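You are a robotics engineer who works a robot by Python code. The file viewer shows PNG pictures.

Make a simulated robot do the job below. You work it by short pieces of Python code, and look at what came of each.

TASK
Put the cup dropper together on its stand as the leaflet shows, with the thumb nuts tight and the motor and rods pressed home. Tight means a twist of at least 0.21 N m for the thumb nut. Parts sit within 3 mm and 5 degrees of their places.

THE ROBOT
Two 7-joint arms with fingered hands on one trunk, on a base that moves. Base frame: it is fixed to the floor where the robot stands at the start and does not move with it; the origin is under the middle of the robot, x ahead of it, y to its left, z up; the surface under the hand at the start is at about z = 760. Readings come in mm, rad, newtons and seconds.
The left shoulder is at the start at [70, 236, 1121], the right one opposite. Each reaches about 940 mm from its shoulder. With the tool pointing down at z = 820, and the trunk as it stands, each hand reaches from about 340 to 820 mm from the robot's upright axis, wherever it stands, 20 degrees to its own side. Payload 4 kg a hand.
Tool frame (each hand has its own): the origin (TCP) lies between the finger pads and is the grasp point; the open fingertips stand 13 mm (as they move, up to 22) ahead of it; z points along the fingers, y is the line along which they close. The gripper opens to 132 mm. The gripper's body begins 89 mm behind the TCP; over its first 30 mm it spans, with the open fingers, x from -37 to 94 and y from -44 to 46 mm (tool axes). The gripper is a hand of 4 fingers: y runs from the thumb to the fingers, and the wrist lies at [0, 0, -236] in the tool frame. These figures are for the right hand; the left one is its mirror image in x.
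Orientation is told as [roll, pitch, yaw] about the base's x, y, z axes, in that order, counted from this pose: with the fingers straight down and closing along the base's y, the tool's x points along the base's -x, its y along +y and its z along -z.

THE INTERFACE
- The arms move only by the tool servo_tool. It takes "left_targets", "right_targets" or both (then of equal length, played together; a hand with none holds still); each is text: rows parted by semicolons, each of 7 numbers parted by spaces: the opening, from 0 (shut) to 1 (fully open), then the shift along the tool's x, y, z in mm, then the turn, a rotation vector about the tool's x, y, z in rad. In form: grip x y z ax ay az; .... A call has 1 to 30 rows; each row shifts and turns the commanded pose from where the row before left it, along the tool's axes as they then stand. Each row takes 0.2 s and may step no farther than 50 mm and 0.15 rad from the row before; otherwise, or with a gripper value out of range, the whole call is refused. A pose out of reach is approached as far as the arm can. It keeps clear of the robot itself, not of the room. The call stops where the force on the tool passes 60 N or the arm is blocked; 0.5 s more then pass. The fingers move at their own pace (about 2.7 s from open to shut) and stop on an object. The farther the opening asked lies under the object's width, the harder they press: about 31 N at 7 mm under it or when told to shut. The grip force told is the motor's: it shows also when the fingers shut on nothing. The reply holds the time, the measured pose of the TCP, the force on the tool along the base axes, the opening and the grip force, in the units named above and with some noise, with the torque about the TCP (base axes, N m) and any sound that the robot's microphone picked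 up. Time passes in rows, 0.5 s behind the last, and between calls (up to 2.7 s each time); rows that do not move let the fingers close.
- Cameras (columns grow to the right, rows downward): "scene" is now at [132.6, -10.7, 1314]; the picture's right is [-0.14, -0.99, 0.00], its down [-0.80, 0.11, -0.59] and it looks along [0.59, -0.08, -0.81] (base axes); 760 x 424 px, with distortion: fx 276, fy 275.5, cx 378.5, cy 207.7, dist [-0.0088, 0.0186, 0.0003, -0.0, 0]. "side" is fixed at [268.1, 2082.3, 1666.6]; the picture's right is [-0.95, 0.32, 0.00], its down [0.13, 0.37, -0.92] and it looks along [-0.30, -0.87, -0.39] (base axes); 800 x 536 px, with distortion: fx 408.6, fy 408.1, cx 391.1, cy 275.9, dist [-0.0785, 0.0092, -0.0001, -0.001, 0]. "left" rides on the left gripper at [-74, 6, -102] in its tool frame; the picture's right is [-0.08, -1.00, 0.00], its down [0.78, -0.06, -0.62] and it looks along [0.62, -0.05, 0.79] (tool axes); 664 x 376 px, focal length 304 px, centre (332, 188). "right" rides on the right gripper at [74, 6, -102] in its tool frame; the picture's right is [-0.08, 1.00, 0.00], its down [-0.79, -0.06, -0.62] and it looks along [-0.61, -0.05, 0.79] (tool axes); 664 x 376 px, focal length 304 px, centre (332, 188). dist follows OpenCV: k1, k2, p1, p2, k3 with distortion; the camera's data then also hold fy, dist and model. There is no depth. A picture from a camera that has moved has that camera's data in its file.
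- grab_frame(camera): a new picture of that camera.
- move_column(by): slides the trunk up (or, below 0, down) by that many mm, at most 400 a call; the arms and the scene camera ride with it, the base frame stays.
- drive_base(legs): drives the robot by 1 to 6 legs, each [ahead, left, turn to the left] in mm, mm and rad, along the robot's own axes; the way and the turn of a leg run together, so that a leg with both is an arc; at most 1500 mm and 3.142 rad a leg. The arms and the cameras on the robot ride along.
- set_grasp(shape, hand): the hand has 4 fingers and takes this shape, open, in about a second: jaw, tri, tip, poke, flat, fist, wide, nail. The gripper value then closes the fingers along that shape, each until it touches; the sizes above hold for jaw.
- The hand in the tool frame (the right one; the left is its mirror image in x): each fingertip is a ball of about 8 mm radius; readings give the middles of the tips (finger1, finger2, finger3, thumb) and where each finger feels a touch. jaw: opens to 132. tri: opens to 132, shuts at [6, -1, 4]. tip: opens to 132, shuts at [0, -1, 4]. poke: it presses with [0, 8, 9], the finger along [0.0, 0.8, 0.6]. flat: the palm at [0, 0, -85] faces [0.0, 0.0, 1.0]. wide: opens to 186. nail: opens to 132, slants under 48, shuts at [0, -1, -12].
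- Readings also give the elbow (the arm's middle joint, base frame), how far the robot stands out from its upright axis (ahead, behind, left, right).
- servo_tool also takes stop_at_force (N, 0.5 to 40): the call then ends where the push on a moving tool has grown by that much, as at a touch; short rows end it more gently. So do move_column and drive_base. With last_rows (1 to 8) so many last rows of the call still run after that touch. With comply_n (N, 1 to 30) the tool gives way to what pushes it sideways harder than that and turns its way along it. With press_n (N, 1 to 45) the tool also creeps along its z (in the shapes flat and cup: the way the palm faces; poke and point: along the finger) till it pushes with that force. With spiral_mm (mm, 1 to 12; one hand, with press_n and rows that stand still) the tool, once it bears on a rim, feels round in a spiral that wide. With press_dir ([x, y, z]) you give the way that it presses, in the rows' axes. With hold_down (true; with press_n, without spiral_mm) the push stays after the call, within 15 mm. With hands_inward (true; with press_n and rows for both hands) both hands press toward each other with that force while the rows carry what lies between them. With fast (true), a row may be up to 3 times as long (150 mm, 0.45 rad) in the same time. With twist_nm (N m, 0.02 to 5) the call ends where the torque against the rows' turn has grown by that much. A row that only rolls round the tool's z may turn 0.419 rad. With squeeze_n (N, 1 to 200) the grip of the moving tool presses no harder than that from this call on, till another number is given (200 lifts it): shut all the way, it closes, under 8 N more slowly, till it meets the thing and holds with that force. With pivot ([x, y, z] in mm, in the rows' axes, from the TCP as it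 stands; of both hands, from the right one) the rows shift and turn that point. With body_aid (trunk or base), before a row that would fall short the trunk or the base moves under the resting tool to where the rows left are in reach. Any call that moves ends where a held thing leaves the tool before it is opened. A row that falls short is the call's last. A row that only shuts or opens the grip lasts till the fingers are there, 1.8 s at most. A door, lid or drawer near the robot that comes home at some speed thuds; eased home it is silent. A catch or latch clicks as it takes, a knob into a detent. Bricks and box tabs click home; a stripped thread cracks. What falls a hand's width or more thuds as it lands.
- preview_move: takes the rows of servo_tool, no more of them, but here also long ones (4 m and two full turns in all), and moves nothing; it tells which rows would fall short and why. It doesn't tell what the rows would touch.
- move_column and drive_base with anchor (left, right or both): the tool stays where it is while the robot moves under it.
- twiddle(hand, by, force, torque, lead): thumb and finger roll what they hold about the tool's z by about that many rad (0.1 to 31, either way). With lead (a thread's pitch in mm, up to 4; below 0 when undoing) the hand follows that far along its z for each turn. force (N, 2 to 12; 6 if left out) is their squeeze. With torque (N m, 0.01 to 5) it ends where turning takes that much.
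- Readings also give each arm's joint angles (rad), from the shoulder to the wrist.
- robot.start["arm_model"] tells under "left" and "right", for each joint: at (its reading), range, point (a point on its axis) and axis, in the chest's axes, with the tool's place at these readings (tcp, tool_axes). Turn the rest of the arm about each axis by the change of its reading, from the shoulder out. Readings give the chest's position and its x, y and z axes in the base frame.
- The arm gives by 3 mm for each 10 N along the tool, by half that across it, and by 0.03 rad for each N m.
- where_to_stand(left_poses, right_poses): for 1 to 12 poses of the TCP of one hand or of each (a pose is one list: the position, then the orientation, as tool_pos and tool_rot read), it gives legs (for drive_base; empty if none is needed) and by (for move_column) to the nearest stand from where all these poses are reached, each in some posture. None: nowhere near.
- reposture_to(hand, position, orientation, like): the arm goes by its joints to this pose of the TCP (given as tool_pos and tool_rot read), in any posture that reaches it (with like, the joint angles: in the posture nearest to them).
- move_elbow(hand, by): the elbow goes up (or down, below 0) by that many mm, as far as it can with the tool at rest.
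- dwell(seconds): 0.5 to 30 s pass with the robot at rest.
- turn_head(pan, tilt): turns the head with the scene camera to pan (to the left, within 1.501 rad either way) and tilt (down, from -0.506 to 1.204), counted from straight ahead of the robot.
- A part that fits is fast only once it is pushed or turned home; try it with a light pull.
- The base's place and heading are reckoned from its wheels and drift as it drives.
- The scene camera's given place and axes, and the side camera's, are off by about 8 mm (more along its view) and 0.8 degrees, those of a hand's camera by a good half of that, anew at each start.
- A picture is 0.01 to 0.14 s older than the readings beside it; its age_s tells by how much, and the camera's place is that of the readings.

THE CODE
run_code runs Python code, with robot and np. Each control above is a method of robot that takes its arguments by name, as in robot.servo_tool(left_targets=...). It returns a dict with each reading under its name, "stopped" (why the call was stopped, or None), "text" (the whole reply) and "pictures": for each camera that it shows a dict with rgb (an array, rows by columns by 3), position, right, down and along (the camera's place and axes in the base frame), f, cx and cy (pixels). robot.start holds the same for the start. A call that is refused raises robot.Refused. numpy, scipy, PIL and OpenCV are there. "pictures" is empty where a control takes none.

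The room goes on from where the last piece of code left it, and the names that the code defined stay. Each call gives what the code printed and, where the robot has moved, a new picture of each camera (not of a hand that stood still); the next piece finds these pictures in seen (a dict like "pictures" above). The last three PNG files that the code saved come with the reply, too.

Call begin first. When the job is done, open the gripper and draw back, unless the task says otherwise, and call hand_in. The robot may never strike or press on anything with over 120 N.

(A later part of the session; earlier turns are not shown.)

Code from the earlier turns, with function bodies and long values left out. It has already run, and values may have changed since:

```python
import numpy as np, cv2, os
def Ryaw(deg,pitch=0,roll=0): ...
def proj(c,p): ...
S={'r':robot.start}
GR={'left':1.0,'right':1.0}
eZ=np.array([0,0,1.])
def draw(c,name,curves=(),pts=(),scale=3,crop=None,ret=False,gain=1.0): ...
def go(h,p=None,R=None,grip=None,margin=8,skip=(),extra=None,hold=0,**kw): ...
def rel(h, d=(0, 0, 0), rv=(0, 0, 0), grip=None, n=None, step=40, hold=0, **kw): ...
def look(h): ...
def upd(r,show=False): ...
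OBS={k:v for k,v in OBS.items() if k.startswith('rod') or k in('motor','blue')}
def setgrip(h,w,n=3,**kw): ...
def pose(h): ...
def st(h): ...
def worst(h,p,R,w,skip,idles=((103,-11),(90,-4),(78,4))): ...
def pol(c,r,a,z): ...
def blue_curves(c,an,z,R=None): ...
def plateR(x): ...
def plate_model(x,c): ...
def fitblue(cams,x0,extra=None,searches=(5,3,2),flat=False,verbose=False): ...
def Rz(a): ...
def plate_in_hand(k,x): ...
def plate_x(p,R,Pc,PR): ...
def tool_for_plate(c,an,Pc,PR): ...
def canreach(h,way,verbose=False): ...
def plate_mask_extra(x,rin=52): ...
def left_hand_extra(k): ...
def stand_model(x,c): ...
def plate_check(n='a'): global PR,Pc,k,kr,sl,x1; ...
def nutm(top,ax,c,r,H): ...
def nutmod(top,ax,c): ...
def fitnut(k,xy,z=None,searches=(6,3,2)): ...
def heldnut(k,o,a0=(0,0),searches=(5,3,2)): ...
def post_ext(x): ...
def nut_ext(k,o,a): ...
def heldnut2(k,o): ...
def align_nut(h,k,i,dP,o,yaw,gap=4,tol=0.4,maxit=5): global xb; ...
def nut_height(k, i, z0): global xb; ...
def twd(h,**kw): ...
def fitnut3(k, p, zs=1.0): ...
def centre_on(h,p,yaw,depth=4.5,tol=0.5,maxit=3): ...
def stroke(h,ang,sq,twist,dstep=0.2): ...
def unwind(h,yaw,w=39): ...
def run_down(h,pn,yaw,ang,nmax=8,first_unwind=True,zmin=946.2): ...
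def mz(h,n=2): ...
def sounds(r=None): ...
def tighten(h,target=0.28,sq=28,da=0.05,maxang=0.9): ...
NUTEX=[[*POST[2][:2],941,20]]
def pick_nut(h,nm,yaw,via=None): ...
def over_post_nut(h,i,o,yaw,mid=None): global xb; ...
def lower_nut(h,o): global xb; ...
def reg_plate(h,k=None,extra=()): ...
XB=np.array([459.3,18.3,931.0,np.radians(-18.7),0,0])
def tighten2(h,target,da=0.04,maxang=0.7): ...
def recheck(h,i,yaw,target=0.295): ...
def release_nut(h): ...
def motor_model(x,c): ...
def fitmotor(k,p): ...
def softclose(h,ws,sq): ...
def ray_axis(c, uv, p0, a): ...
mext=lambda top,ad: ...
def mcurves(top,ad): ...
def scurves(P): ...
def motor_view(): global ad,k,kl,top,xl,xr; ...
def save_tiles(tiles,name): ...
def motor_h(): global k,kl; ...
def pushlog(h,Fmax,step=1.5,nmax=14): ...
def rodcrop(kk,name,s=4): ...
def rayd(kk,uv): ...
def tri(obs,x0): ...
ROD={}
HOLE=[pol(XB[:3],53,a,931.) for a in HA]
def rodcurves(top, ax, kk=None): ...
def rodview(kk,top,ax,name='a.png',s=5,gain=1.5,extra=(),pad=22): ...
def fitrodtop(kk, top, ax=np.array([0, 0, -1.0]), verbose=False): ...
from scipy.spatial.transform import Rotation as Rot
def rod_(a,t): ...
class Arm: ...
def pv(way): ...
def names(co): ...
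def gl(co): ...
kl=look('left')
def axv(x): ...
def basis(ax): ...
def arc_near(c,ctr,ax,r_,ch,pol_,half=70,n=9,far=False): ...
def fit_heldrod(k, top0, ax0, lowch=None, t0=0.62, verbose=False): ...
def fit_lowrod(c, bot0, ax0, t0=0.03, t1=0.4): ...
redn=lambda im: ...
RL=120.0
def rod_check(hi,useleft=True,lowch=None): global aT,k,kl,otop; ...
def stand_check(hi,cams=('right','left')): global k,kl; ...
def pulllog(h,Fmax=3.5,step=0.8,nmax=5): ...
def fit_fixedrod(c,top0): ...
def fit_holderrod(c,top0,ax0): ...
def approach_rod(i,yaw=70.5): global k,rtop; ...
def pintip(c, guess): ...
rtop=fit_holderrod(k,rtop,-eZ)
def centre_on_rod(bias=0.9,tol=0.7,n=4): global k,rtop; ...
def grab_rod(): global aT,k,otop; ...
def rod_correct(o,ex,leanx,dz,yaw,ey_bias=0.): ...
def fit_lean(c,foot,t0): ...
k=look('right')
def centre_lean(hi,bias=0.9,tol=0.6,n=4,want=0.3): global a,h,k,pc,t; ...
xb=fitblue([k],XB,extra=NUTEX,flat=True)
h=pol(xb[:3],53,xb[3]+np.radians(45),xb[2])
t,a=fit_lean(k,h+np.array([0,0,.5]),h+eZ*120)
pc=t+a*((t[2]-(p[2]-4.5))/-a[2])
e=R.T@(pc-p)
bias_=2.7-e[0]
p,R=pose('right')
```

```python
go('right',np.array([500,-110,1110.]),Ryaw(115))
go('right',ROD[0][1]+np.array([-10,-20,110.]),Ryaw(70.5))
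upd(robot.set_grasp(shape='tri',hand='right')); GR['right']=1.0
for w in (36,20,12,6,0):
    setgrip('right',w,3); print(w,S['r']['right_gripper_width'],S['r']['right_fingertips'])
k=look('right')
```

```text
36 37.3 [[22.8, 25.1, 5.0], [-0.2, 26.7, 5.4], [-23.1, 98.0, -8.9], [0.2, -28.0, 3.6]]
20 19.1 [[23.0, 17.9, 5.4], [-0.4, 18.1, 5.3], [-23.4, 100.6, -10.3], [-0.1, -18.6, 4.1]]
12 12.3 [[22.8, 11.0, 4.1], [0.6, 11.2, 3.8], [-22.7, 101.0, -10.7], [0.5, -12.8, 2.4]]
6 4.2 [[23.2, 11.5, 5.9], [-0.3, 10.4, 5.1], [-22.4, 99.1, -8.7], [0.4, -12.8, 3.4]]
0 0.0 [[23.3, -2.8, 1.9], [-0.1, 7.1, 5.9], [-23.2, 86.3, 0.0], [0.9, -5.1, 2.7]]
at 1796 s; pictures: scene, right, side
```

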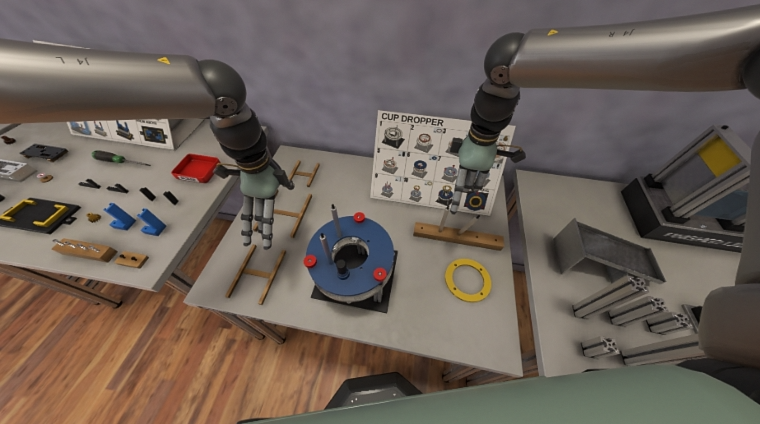

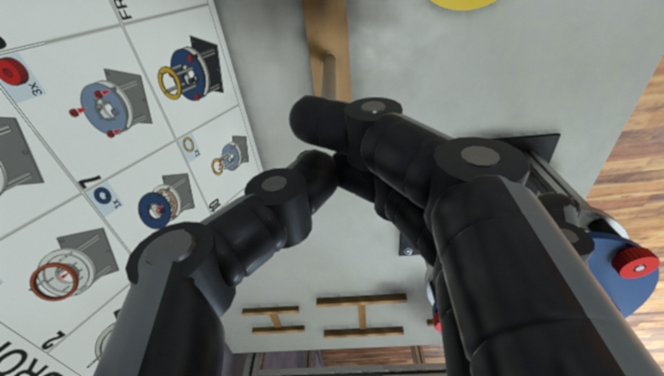

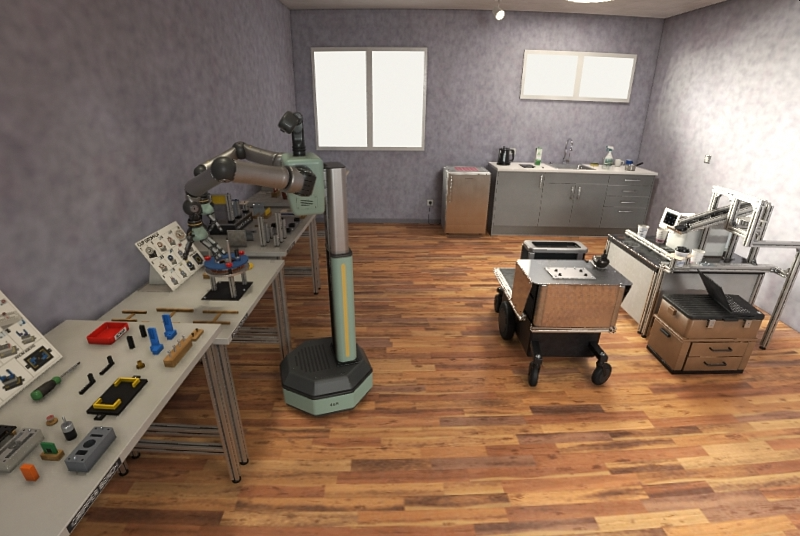

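```python
upd(robot.set_grasp(shape='tip',hand='right')); GR['right']=1.0
setgrip('right',34,3)
approach_rod(0)
e_=centre_on_rod(bias=0.3,tol=0.5,n=5)
softclose('right',[22,14,9,4],5)
```

```text
top in tool [ 1.49  0.79 44.1 ]
clear (38.2, 'rod1')
top in tool [  0.87  -0.3  -30.9 ]
right t 1805.5 pos [ 574.1 -265.2  874.5] rot [-0.2  0.  70.5] F [0.2, -0.8, 0.2] M [-0.04, -0.01, 0.0] w 33.8 gf 0.0
(276, 47, 378, 312)
 err [ 1.2 -0.3]
 err [ 1.2 -0.4]
 err [-0.82  0.3 ]
 err [-0.82  0.27]
 err [0.93 0.31]
 err [-0.28 -0.59]
right t 1816.5 pos [ 573.6 -266.5  873.6] rot [-0.2  0.  70.5] F [0.5, 0.3, -0.4] M [0.0, 0.01, -0.01] w 12.2 gf 5.3
   touch [None, [-0.3, 6.1, 3.8], None, [0.3, -6.1, 2.9]]
at 1817 s; pictures: scene, right, side, a.png
```

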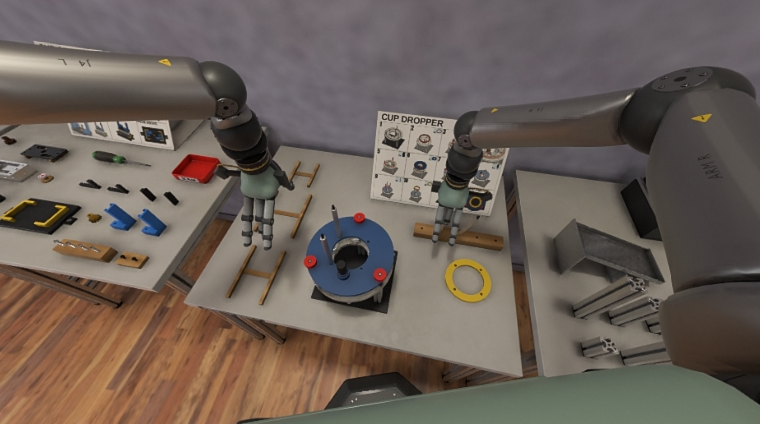

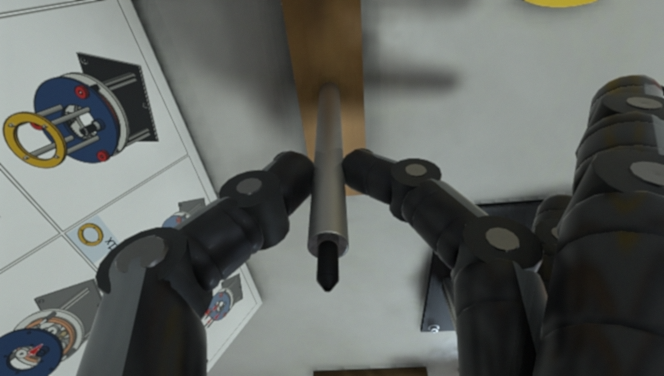

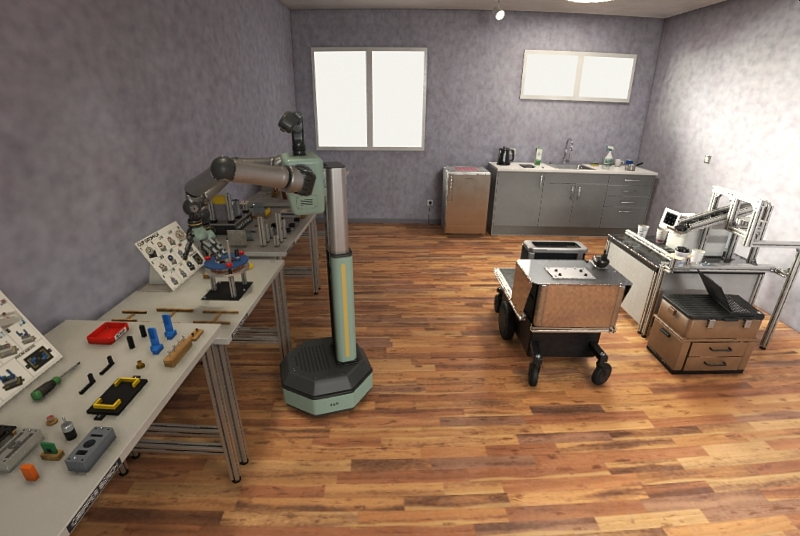

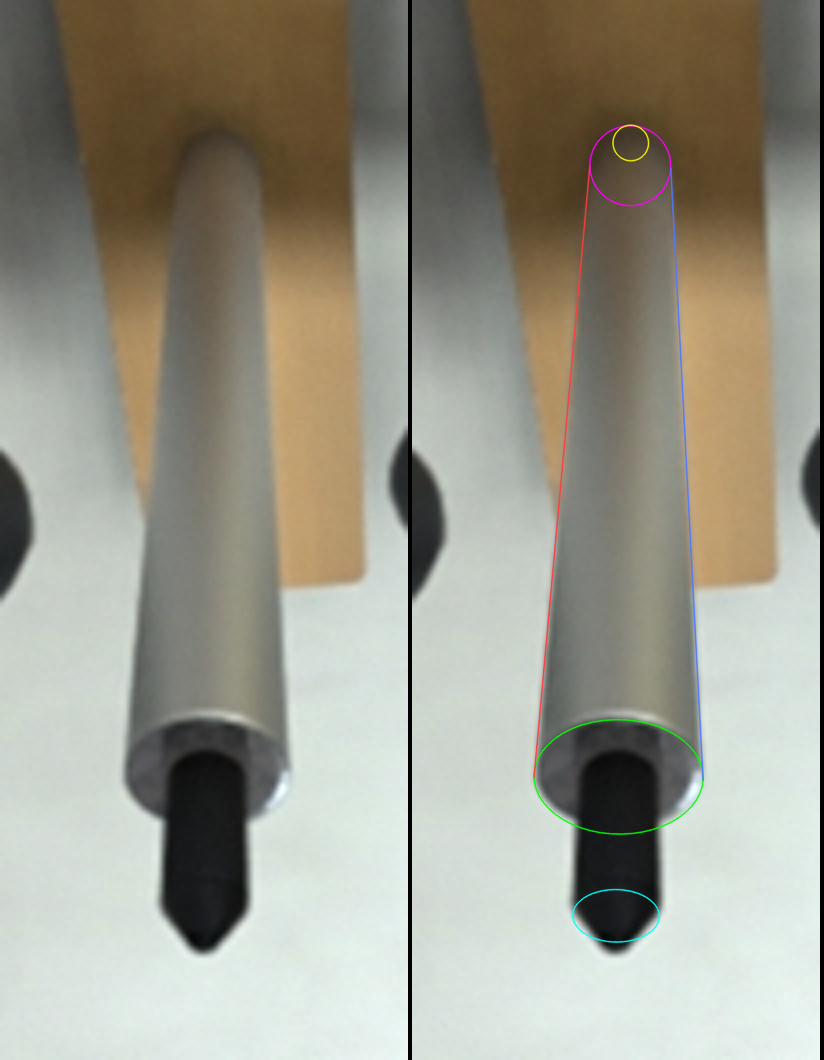

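```python
p_,R_=pose('right'); otop=R_.T@(rtop-p_); aT=R_.T@(-eZ)
for y in (116,125,135,145): print(y,worst('right',HOLE[2]+eZ*87,Ryaw(y),36))
for y in (185,195,206,215): print(y,worst('right',HOLE[3]+eZ*87,Ryaw(y),36))
rel('right',np.array([0,0,10.]),n=4,stop_at_force=5)
rel('right',np.array([0,0,190.]),n=10)
del OBS['rod0']
go('right',np.array([470,-130,1100.]),Ryaw(110),step=20)
go('right',np.array([*HOLE[2][:2],1100.]),Ryaw(130),step=20)
go('right',np.array([*HOLE[2][:2],1042.]),Ryaw(130),hold=1,step=20)
st('right'); print(S['r'].get('right_touch'))
go('left',np.array([540,160,1015.]),Ryaw(55))
o=rod_check(2)
```

```text
Traceback (most recent call last):
  File "code243", line 2, in <module>
    for y in (116,125,135,145): print(y,worst('right',HOLE[2]+eZ*87,Ryaw(y),36))
                                        ~~~~~^^^^^^^^^^^^^^^^^^^^^^^^^^^^^^^^^^
TypeError: worst() missing 1 required positional argument: 'skip'
at 1817 s; pictures: none, as the robot has not moved
```

```python
for y in (116,125,135,145): print(y,worst('right',HOLE[2]+eZ*87,Ryaw(y),36,()))
for y in (185,195,206,215): print(y,worst('right',HOLE[3]+eZ*87,Ryaw(y),36,()))
rel('right',np.array([0,0,10.]),n=4,stop_at_force=5)
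rel('right',np.array([0,0,190.]),n=10)
del OBS['rod0']
go('right',np.array([470,-130,1100.]),Ryaw(110),step=20)
go('right',np.array([*HOLE[2][:2],1100.]),Ryaw(130),step=20)
go('right',np.array([*HOLE[2][:2],1042.]),Ryaw(130),hold=1,step=20)
st('right'); print(S['r'].get('right_touch'))
go('left',np.array([540,160,1015.]),Ryaw(55))
o=rod_check(2)
```

```text
116 (33.8, 'prod1')
125 (25.7, 'prod1')
135 (17.0, 'prod1')
145 (9.5, 'prod1')
185 (14.9, 'prod0')
195 (23.4, 'prod0')
206 (33.2, 'prod0')
215 (35.7, 'prod1')
right t 1826.5 pos [ 410.7   -4.6 1042.4] rot [ -0.1  -0.1 130. ] F [-0.3, -0.4, -1.8] M [-0.03, 0.02, 0.01] w 12.1 gf 4.7
[None, [-0.4, 6.2, 4.7], None, [-0.3, -6.0, 3.2]]
R: otop [ -1.21   1.08 -31.77] lean(tool x,y deg) [ 0.34 -1.09] err tool x,y [-0.73 -1.57] shoulder over plate 24.3
left picture right in tool [ 0.94 -0.33  0.  ] px/mm at hole (zoomed) 8.5 right cam 13.7
at 1829 s; pictures: scene, right, left, side, a.png
```

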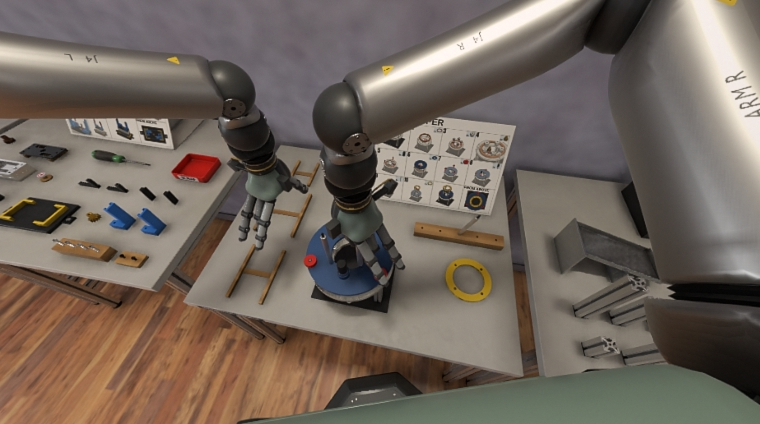

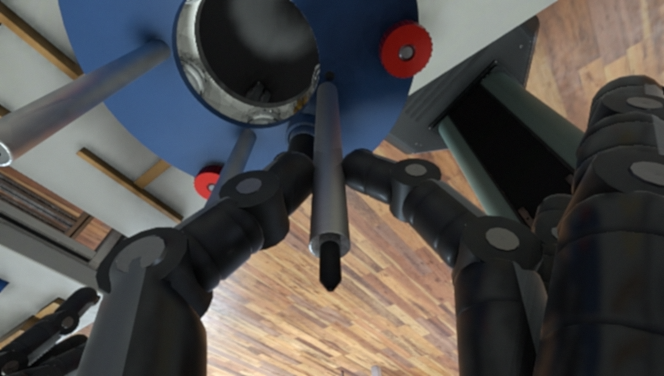

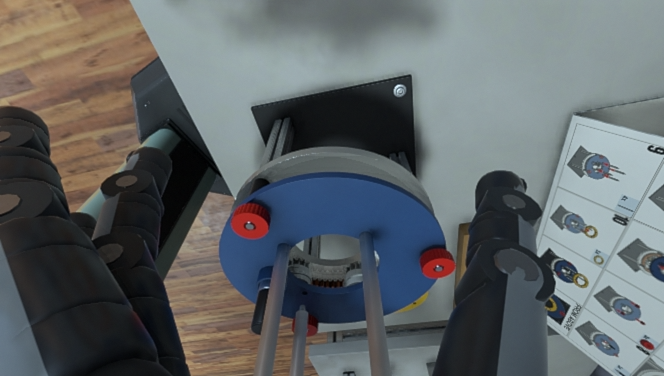

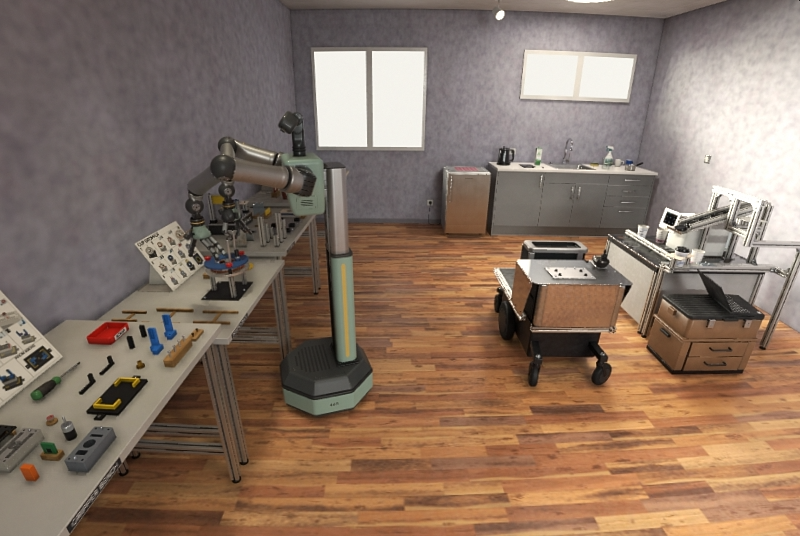

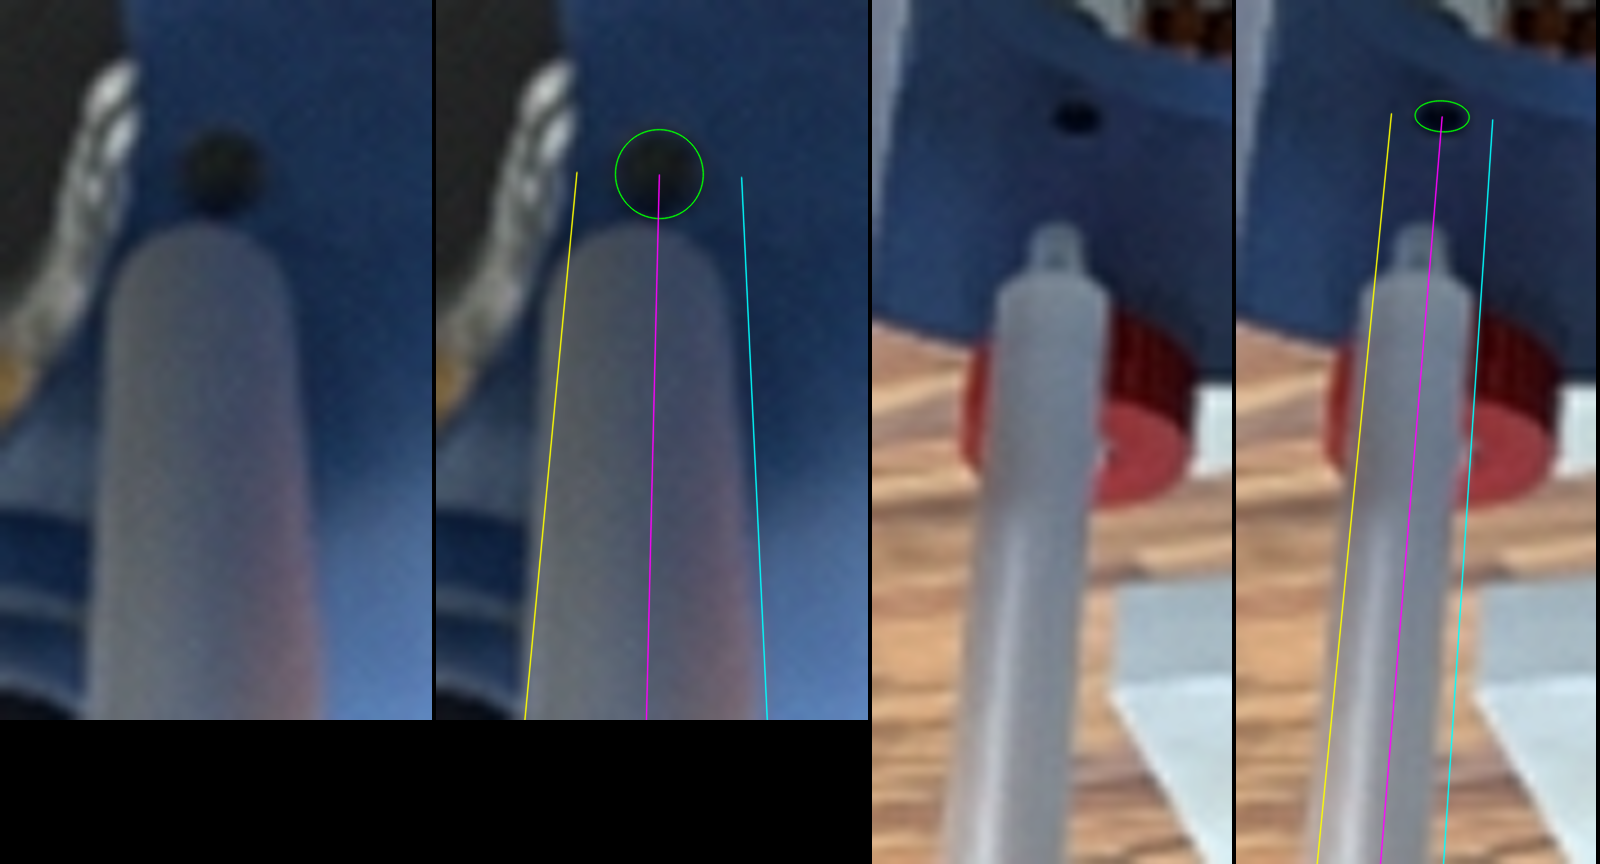

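```python
rod_correct(o,-1.75,0,-11,130,0.15)
st('right')
o=rod_check(2)
```

```text
move [  1.47  -0.93 -10.99] turn [-0.78  0.84  0.02]
right t 1830.3 pos [ 413.1   -4.9 1030.9] rot [  1.    0.2 130. ] F [0.1, 0.2, -0.5] M [0.0, 0.03, 0.0] w 12.1 gf 5.3
R: otop [ -0.45   1.05 -31.73] lean(tool x,y deg) [ 0.52 -1.04] err tool x,y [-0.94 -0.54] shoulder over plate 11.7
left picture right in tool [ 0.94 -0.33 -0.  ] px/mm at hole (zoomed) 8.5 right cam 14.5
at 1831 s; pictures: scene, right, side, a.png
```

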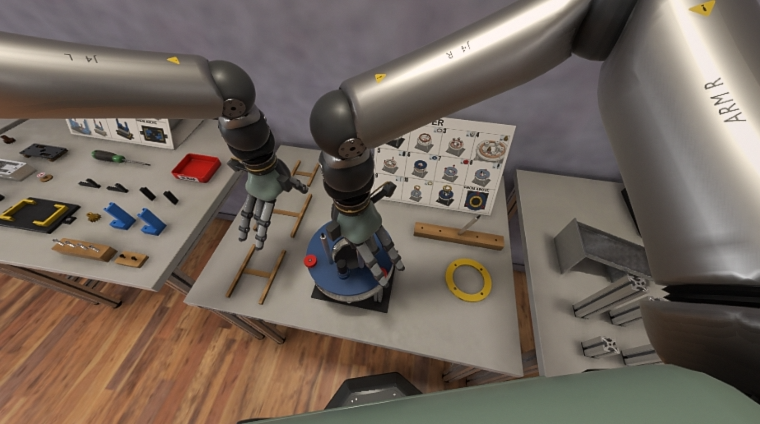

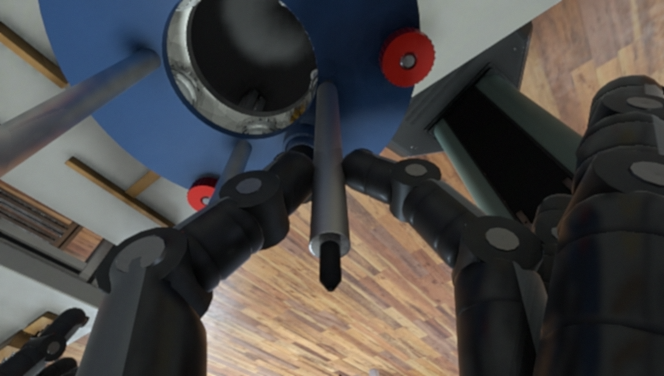

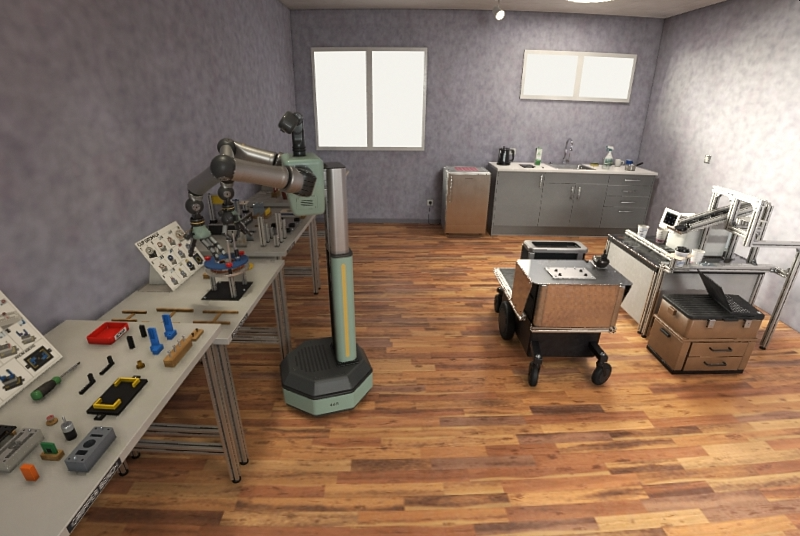

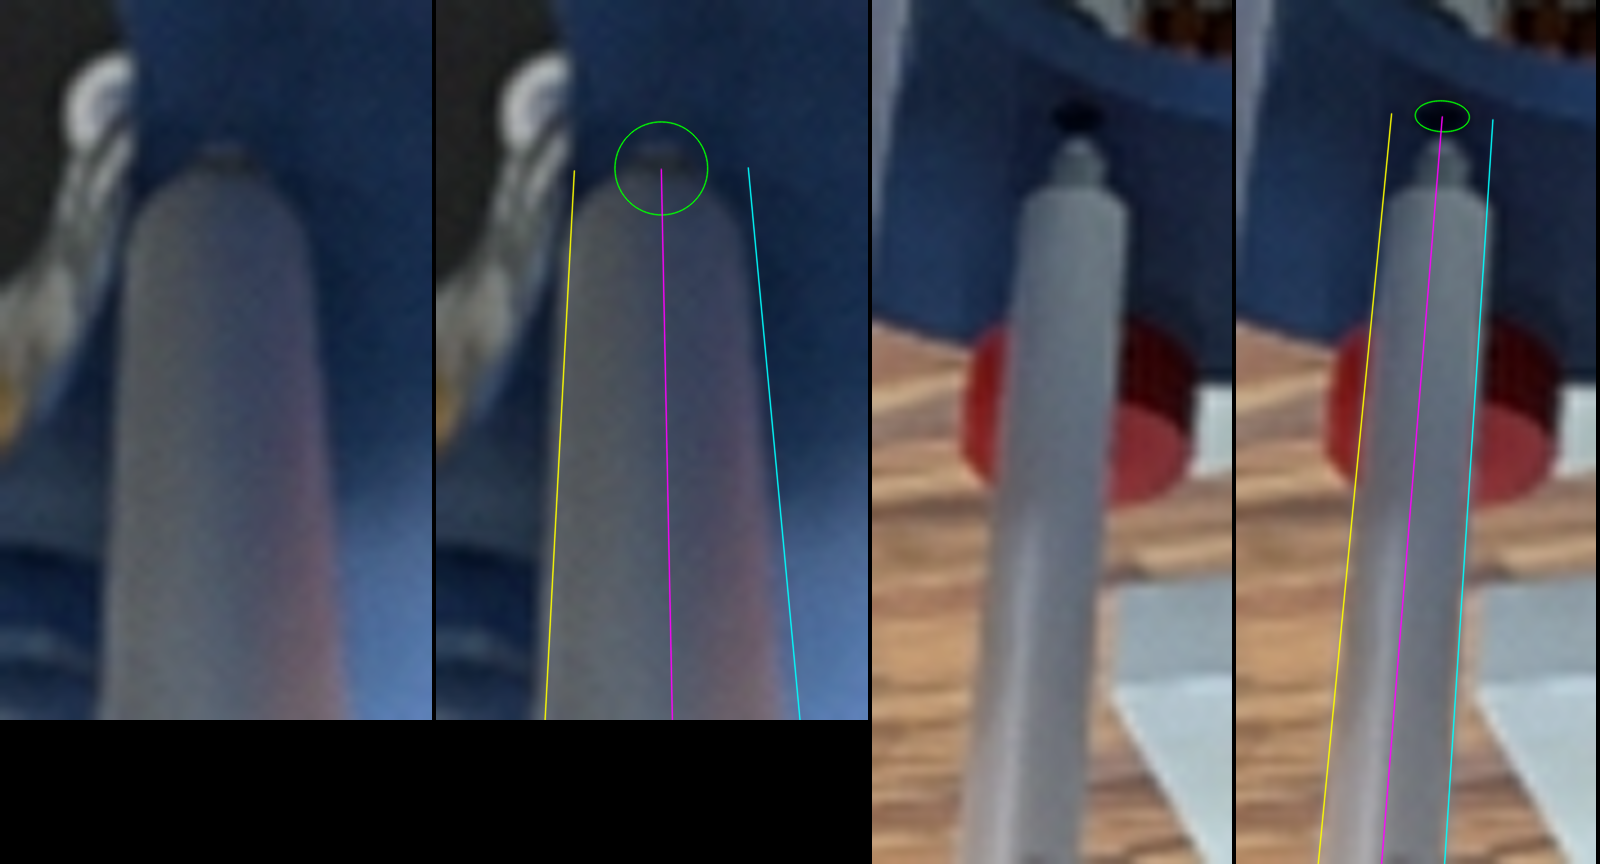

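```python
p,R=pose('right')
r=rel('right',0.5*R[:,1]-0.2*R[:,0]+np.array([0,0,-16.]),n=12,stop_at_force=3.5)
st('right'); print(S['r'].get('right_touch'))
stand_check(2)
```

```text
right t 1834.0 pos [ 412.    -6.1 1016.8] rot [  1.    0.2 130. ] F [-0.5, -0.5, 2.1] M [0.01, 0.0, 0.03] w 10.3 gf 5.1
[None, [0.0, 5.1, 2.9], None, [-0.1, -6.6, 2.4]]
right [459.08  18.81 931.58  -0.26] [413.1  -7.6 931.6]
left [457.57  16.77 930.07  -0.44] [407.7  -1.3 930.1]
at 1835 s; pictures: scene, right, side, a.png
```

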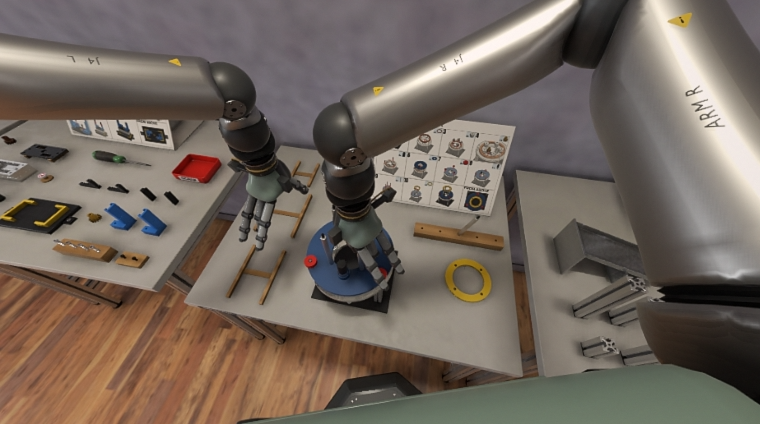

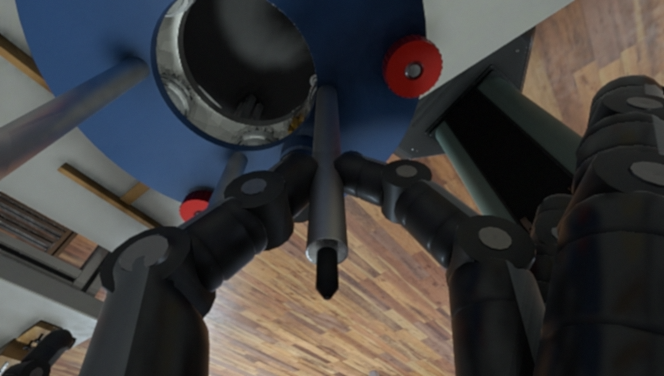

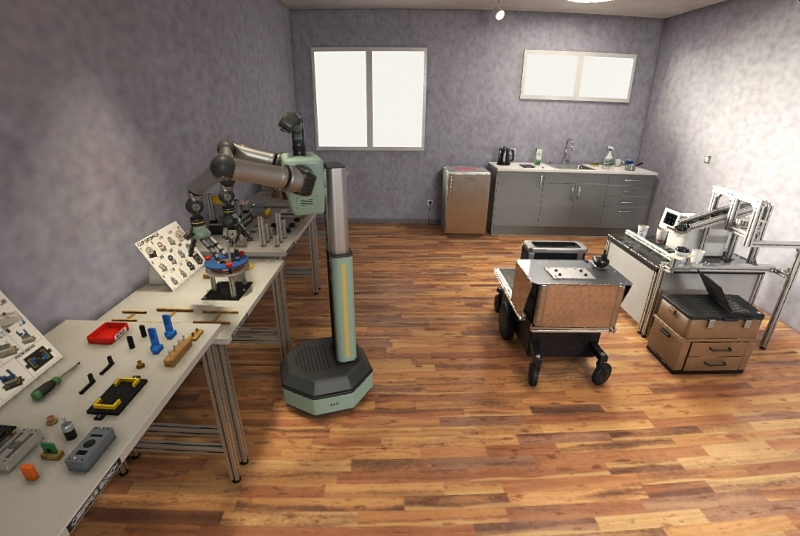

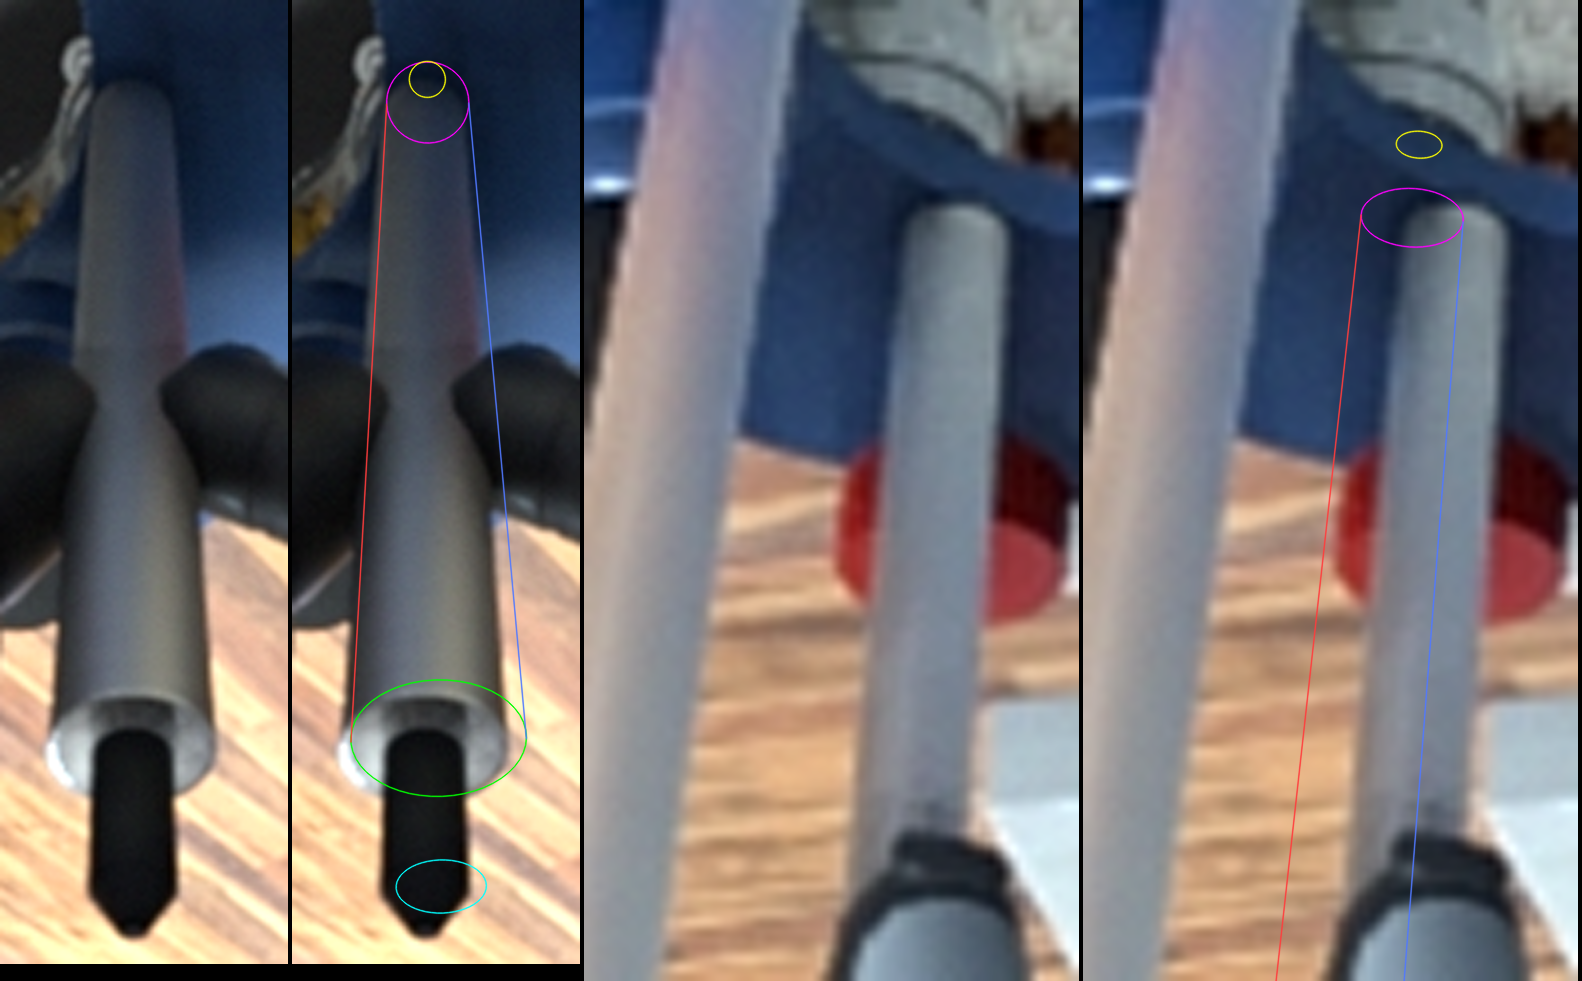

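```python
o=pushlog('right',5.5,1.0,4)
print(S['r'].get('right_touch')); st('right')
```

```text
0 p [ 410.9   -5.9 1014.6] F [0.4 0.2 1.3] M [-0.01, 0.01, -0.03] tips [0.9 7.7 3. ] [ -0.4 -12.3   1.9] w 10.3
1 p [ 410.8   -6.1 1014.5] F [-0.2  0.2  1.4] M [0.01, 0.0, 0.0] tips [0.9 7.7 3. ] [  0.5 -11.    1.5] w 10.3
2 p [ 413.5   -4.4 1014. ] F [-0.4  0.1  1.3] M [0.01, -0.01, -0.02] tips [0.9 7.7 3. ] [  0.5 -11.    1.5] w 10.3
3 p [ 411.5   -5.5 1012.8] F [-0.1 -0.   1.6] M [-0.02, 0.0, -0.01] tips [0.9 7.7 3. ] [ -0.1 -12.5   2.8] w 8.1
[None, [0.1, 5.1, 2.9], None, [0.0, -6.9, 3.2]]
right t 1837.9 pos [ 411.5   -5.5 1012.8] rot [  1.    0.2 130. ] F [-0.1, -0.1, 2.2] M [-0.02, 0.0, -0.01] w 8.1 gf 4.8
at 1838 s; pictures: scene, right, side
```

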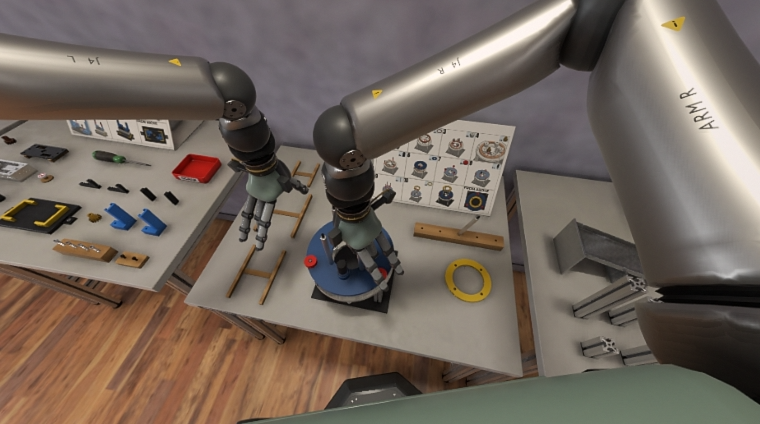

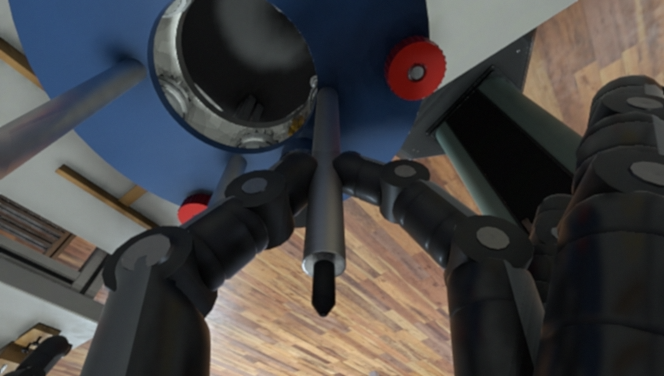

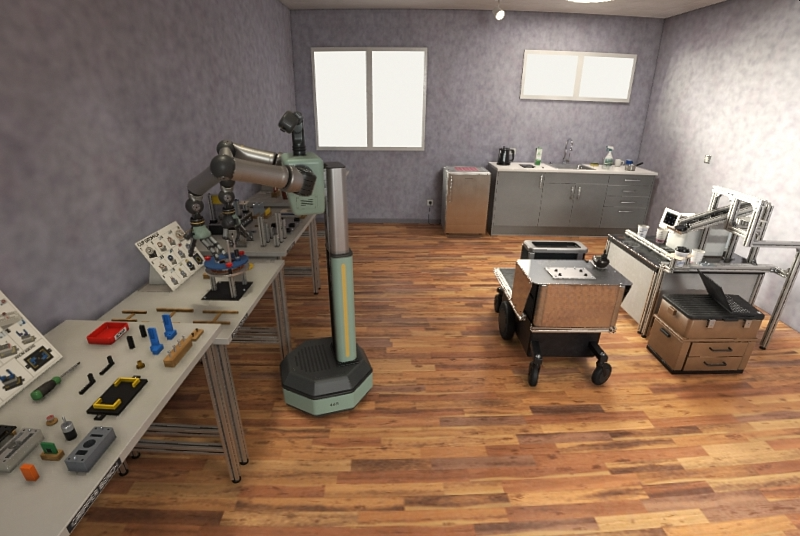

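```python
setgrip('right',30,3)
p,R=pose('right')
Rn=Ryaw(130)
rel('right',np.array([0,0,5.])-1.5*R[:,0],Rot.from_matrix(Rn@R.T).as_rotvec(),n=3,hold=2)
# plate fit with its angle held at the known value
def plate_fix(c):
    xb=fitblue([c],XB,extra=NUTEX,flat=True); xb[3]=XB[3]; return xb
def stand_check(hi,cams=('right','left')):
    global k,kl
    tiles=[]
    for h_ in cams:
        c=look(h_)
        if h_=='right': k=c
        else: kl=c
        xb=plate_fix(c); h=pol(xb[:3],53,xb[3]+np.radians(45+90*hi),xb[2])
        print(h_,np.round(xb[:4],2),np.round(h,1))
        cs=rodcurves(h+eZ*RL,-eZ,c)
        uv=np.vstack([np.array([proj(c,p) for p in cc]) for cc in cs]); pad=14
        b=(max(0,int(uv[:,0].min()-pad)),max(0,int(uv[:,1].min()-pad)),min(664,int(uv[:,0].max()+pad)),min(376,int(uv[:,1].max()+pad)))
        s=min(7,max(3,int(1000/(b[3]-b[1]))))
        tiles+=[draw(c,None,(),(),s,b,True,1.7),draw(c,None,cs,(),s,b,True,1.7)]
    save_tiles(tiles,'a.png')
def centre_upright(t0,bias=0.3,tol=0.6,n=5):
    global rtop
    rtop=t0.copy()
    return centre_on_rod(bias,tol,n)
st('right'); stand_check(2)
p,R=pose('right'); rtop=fit_holderrod(k,np.array([*HOLE[2][:2],1050.6]),-eZ); print(rtop,R.T@(rtop-p))
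```

```text
right t 1841.2 pos [ 411.3   -4.8 1016.8] rot [  0.1   0.  129.9] F [-0.2, -0.2, -0.4] M [-0.02, -0.02, -0.02] w 29.8 gf 0.0
right [458.83  18.52 929.81  -0.33] [411.3  -5.  929.8]
left [457.69  16.69 929.89  -0.33] [410.2  -6.8 929.9]
[ 412.15   -5.61 1050.6 ] [  1.27  -0.08 -33.9 ]
at 1842 s; pictures: scene, right, side, a.png
```

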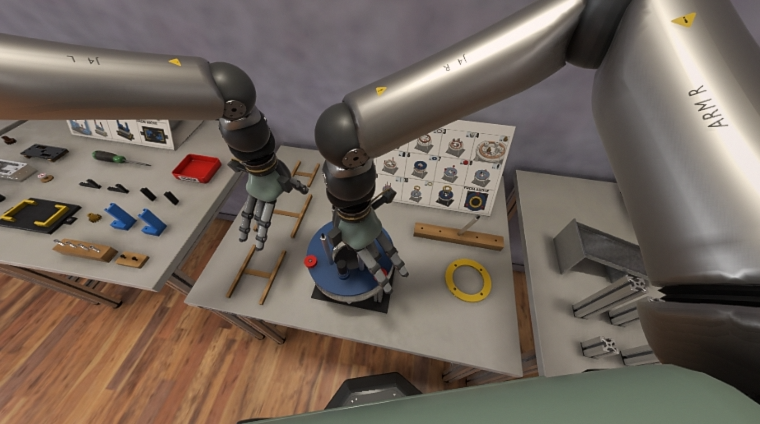

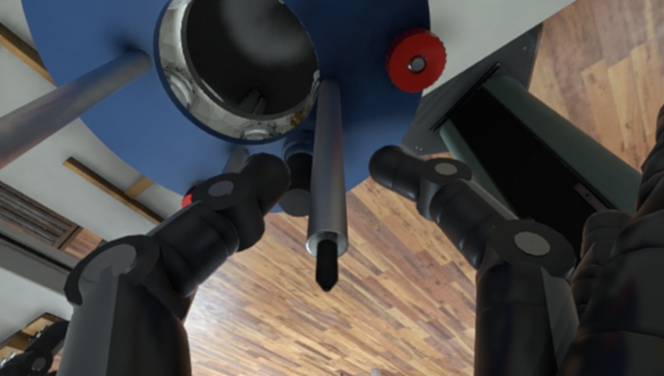

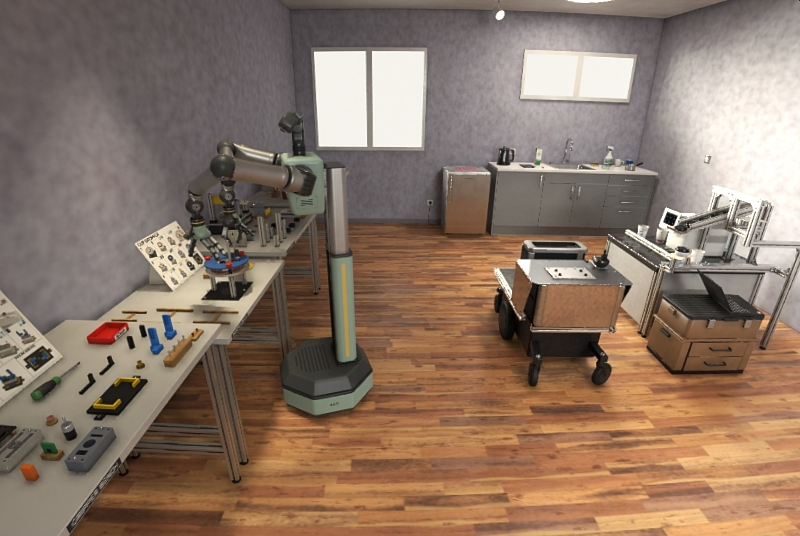

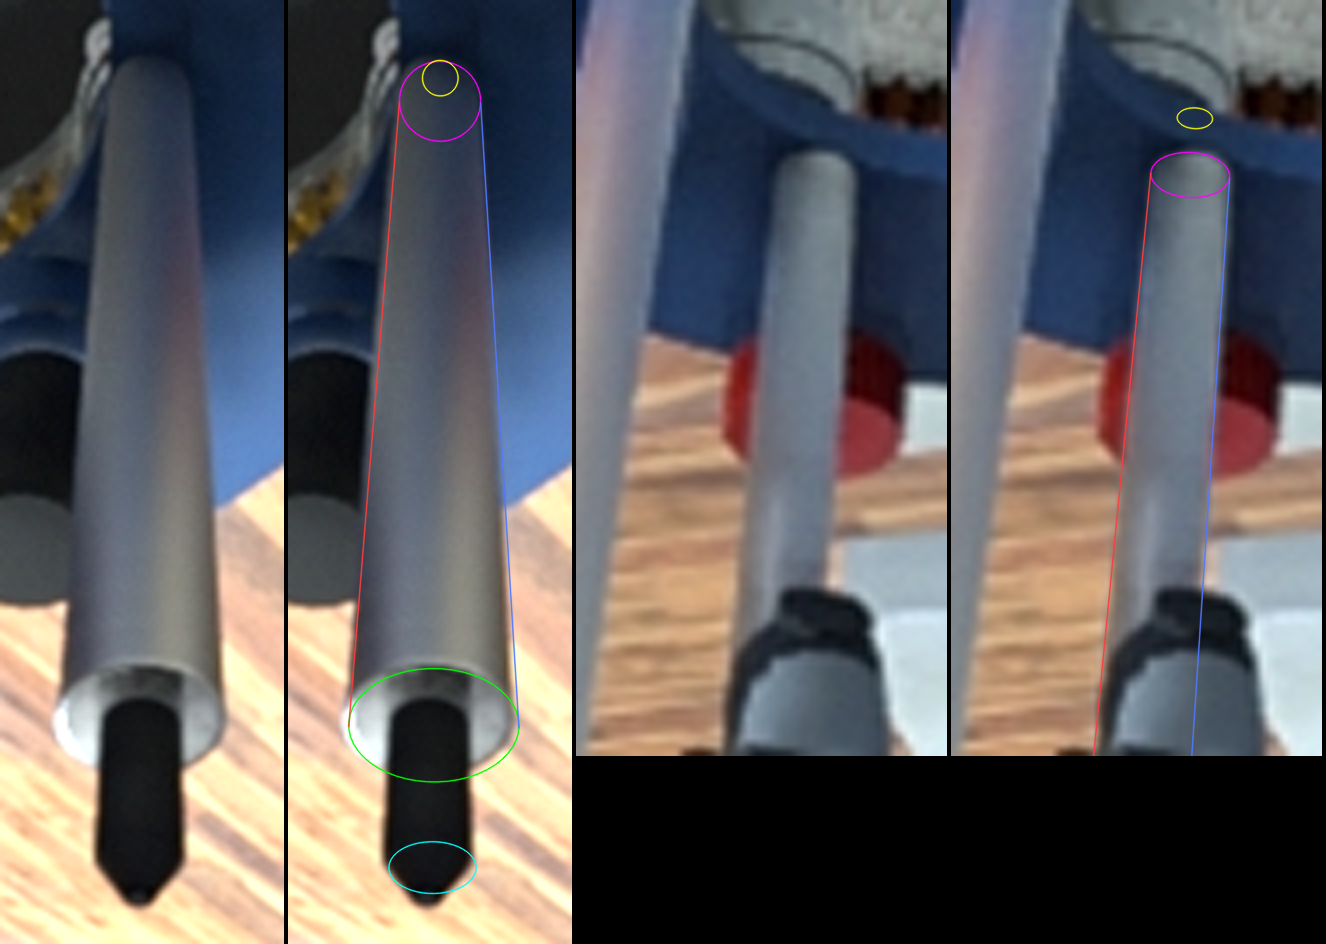

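```python
rtop[2]=1050.3
e_=centre_on_rod(0.4,0.5,5)
softclose('right',[20,13,9.5,6],10)
o=pushlog('right',8,1.2,7)
print(S['r'].get('right_touch'))
```

```text
err [ 1.3  -0.44]
 err [-0.58 -0.27]
 err [-1.    1.26]
 err [-0.29 -0.55]
 err [-0.31 -0.52]
 err [0.96 0.18]
right t 1854.0 pos [ 410.9   -4.6 1017. ] rot [  0.2  -0.  129.9] F [0.4, 0.0, 0.4] M [-0.02, 0.01, 0.03] w 10.1 gf 4.3
   touch [None, [2.5, 5.3, 4.3], None, [0.5, -7.2, 3.3]]
  > heard: snap
0 p [ 408.7   -3.1 1017.1] F [-1.2 -0.4  2. ] M [-0.03, 0.04, -0.02] tips [-0.5 10.9  3.9] [ -0.7 -13.7   2.9] w 10.4
1 p [ 408.8   -2.8 1016.8] F [-1.4  0.1  3.6] M [-0.04, 0.05, -0.03] tips [-0.5 10.9  3.9] [ -0.7 -13.7   2.9] w 10.0
2 p [ 411.    -3.4 1016.5] F [-2.5  0.1  5.8] M [-0.03, 0.07, 0.0] tips [-0.5 10.9  3.9] [ -0.7 -13.7   2.9] w 10.0
3 p [ 410.5   -2.4 1016.1] F [-2.1  0.1  8.3] M [-0.01, 0.01, 0.04] tips [-0.5 10.9  3.9] [ -0.7 -13.7   2.9] w 10.1
[None, [2.0, 6.2, 3.9], None, [1.6, -6.5, 2.8]]
at 1857 s; pictures: scene, right, side
```

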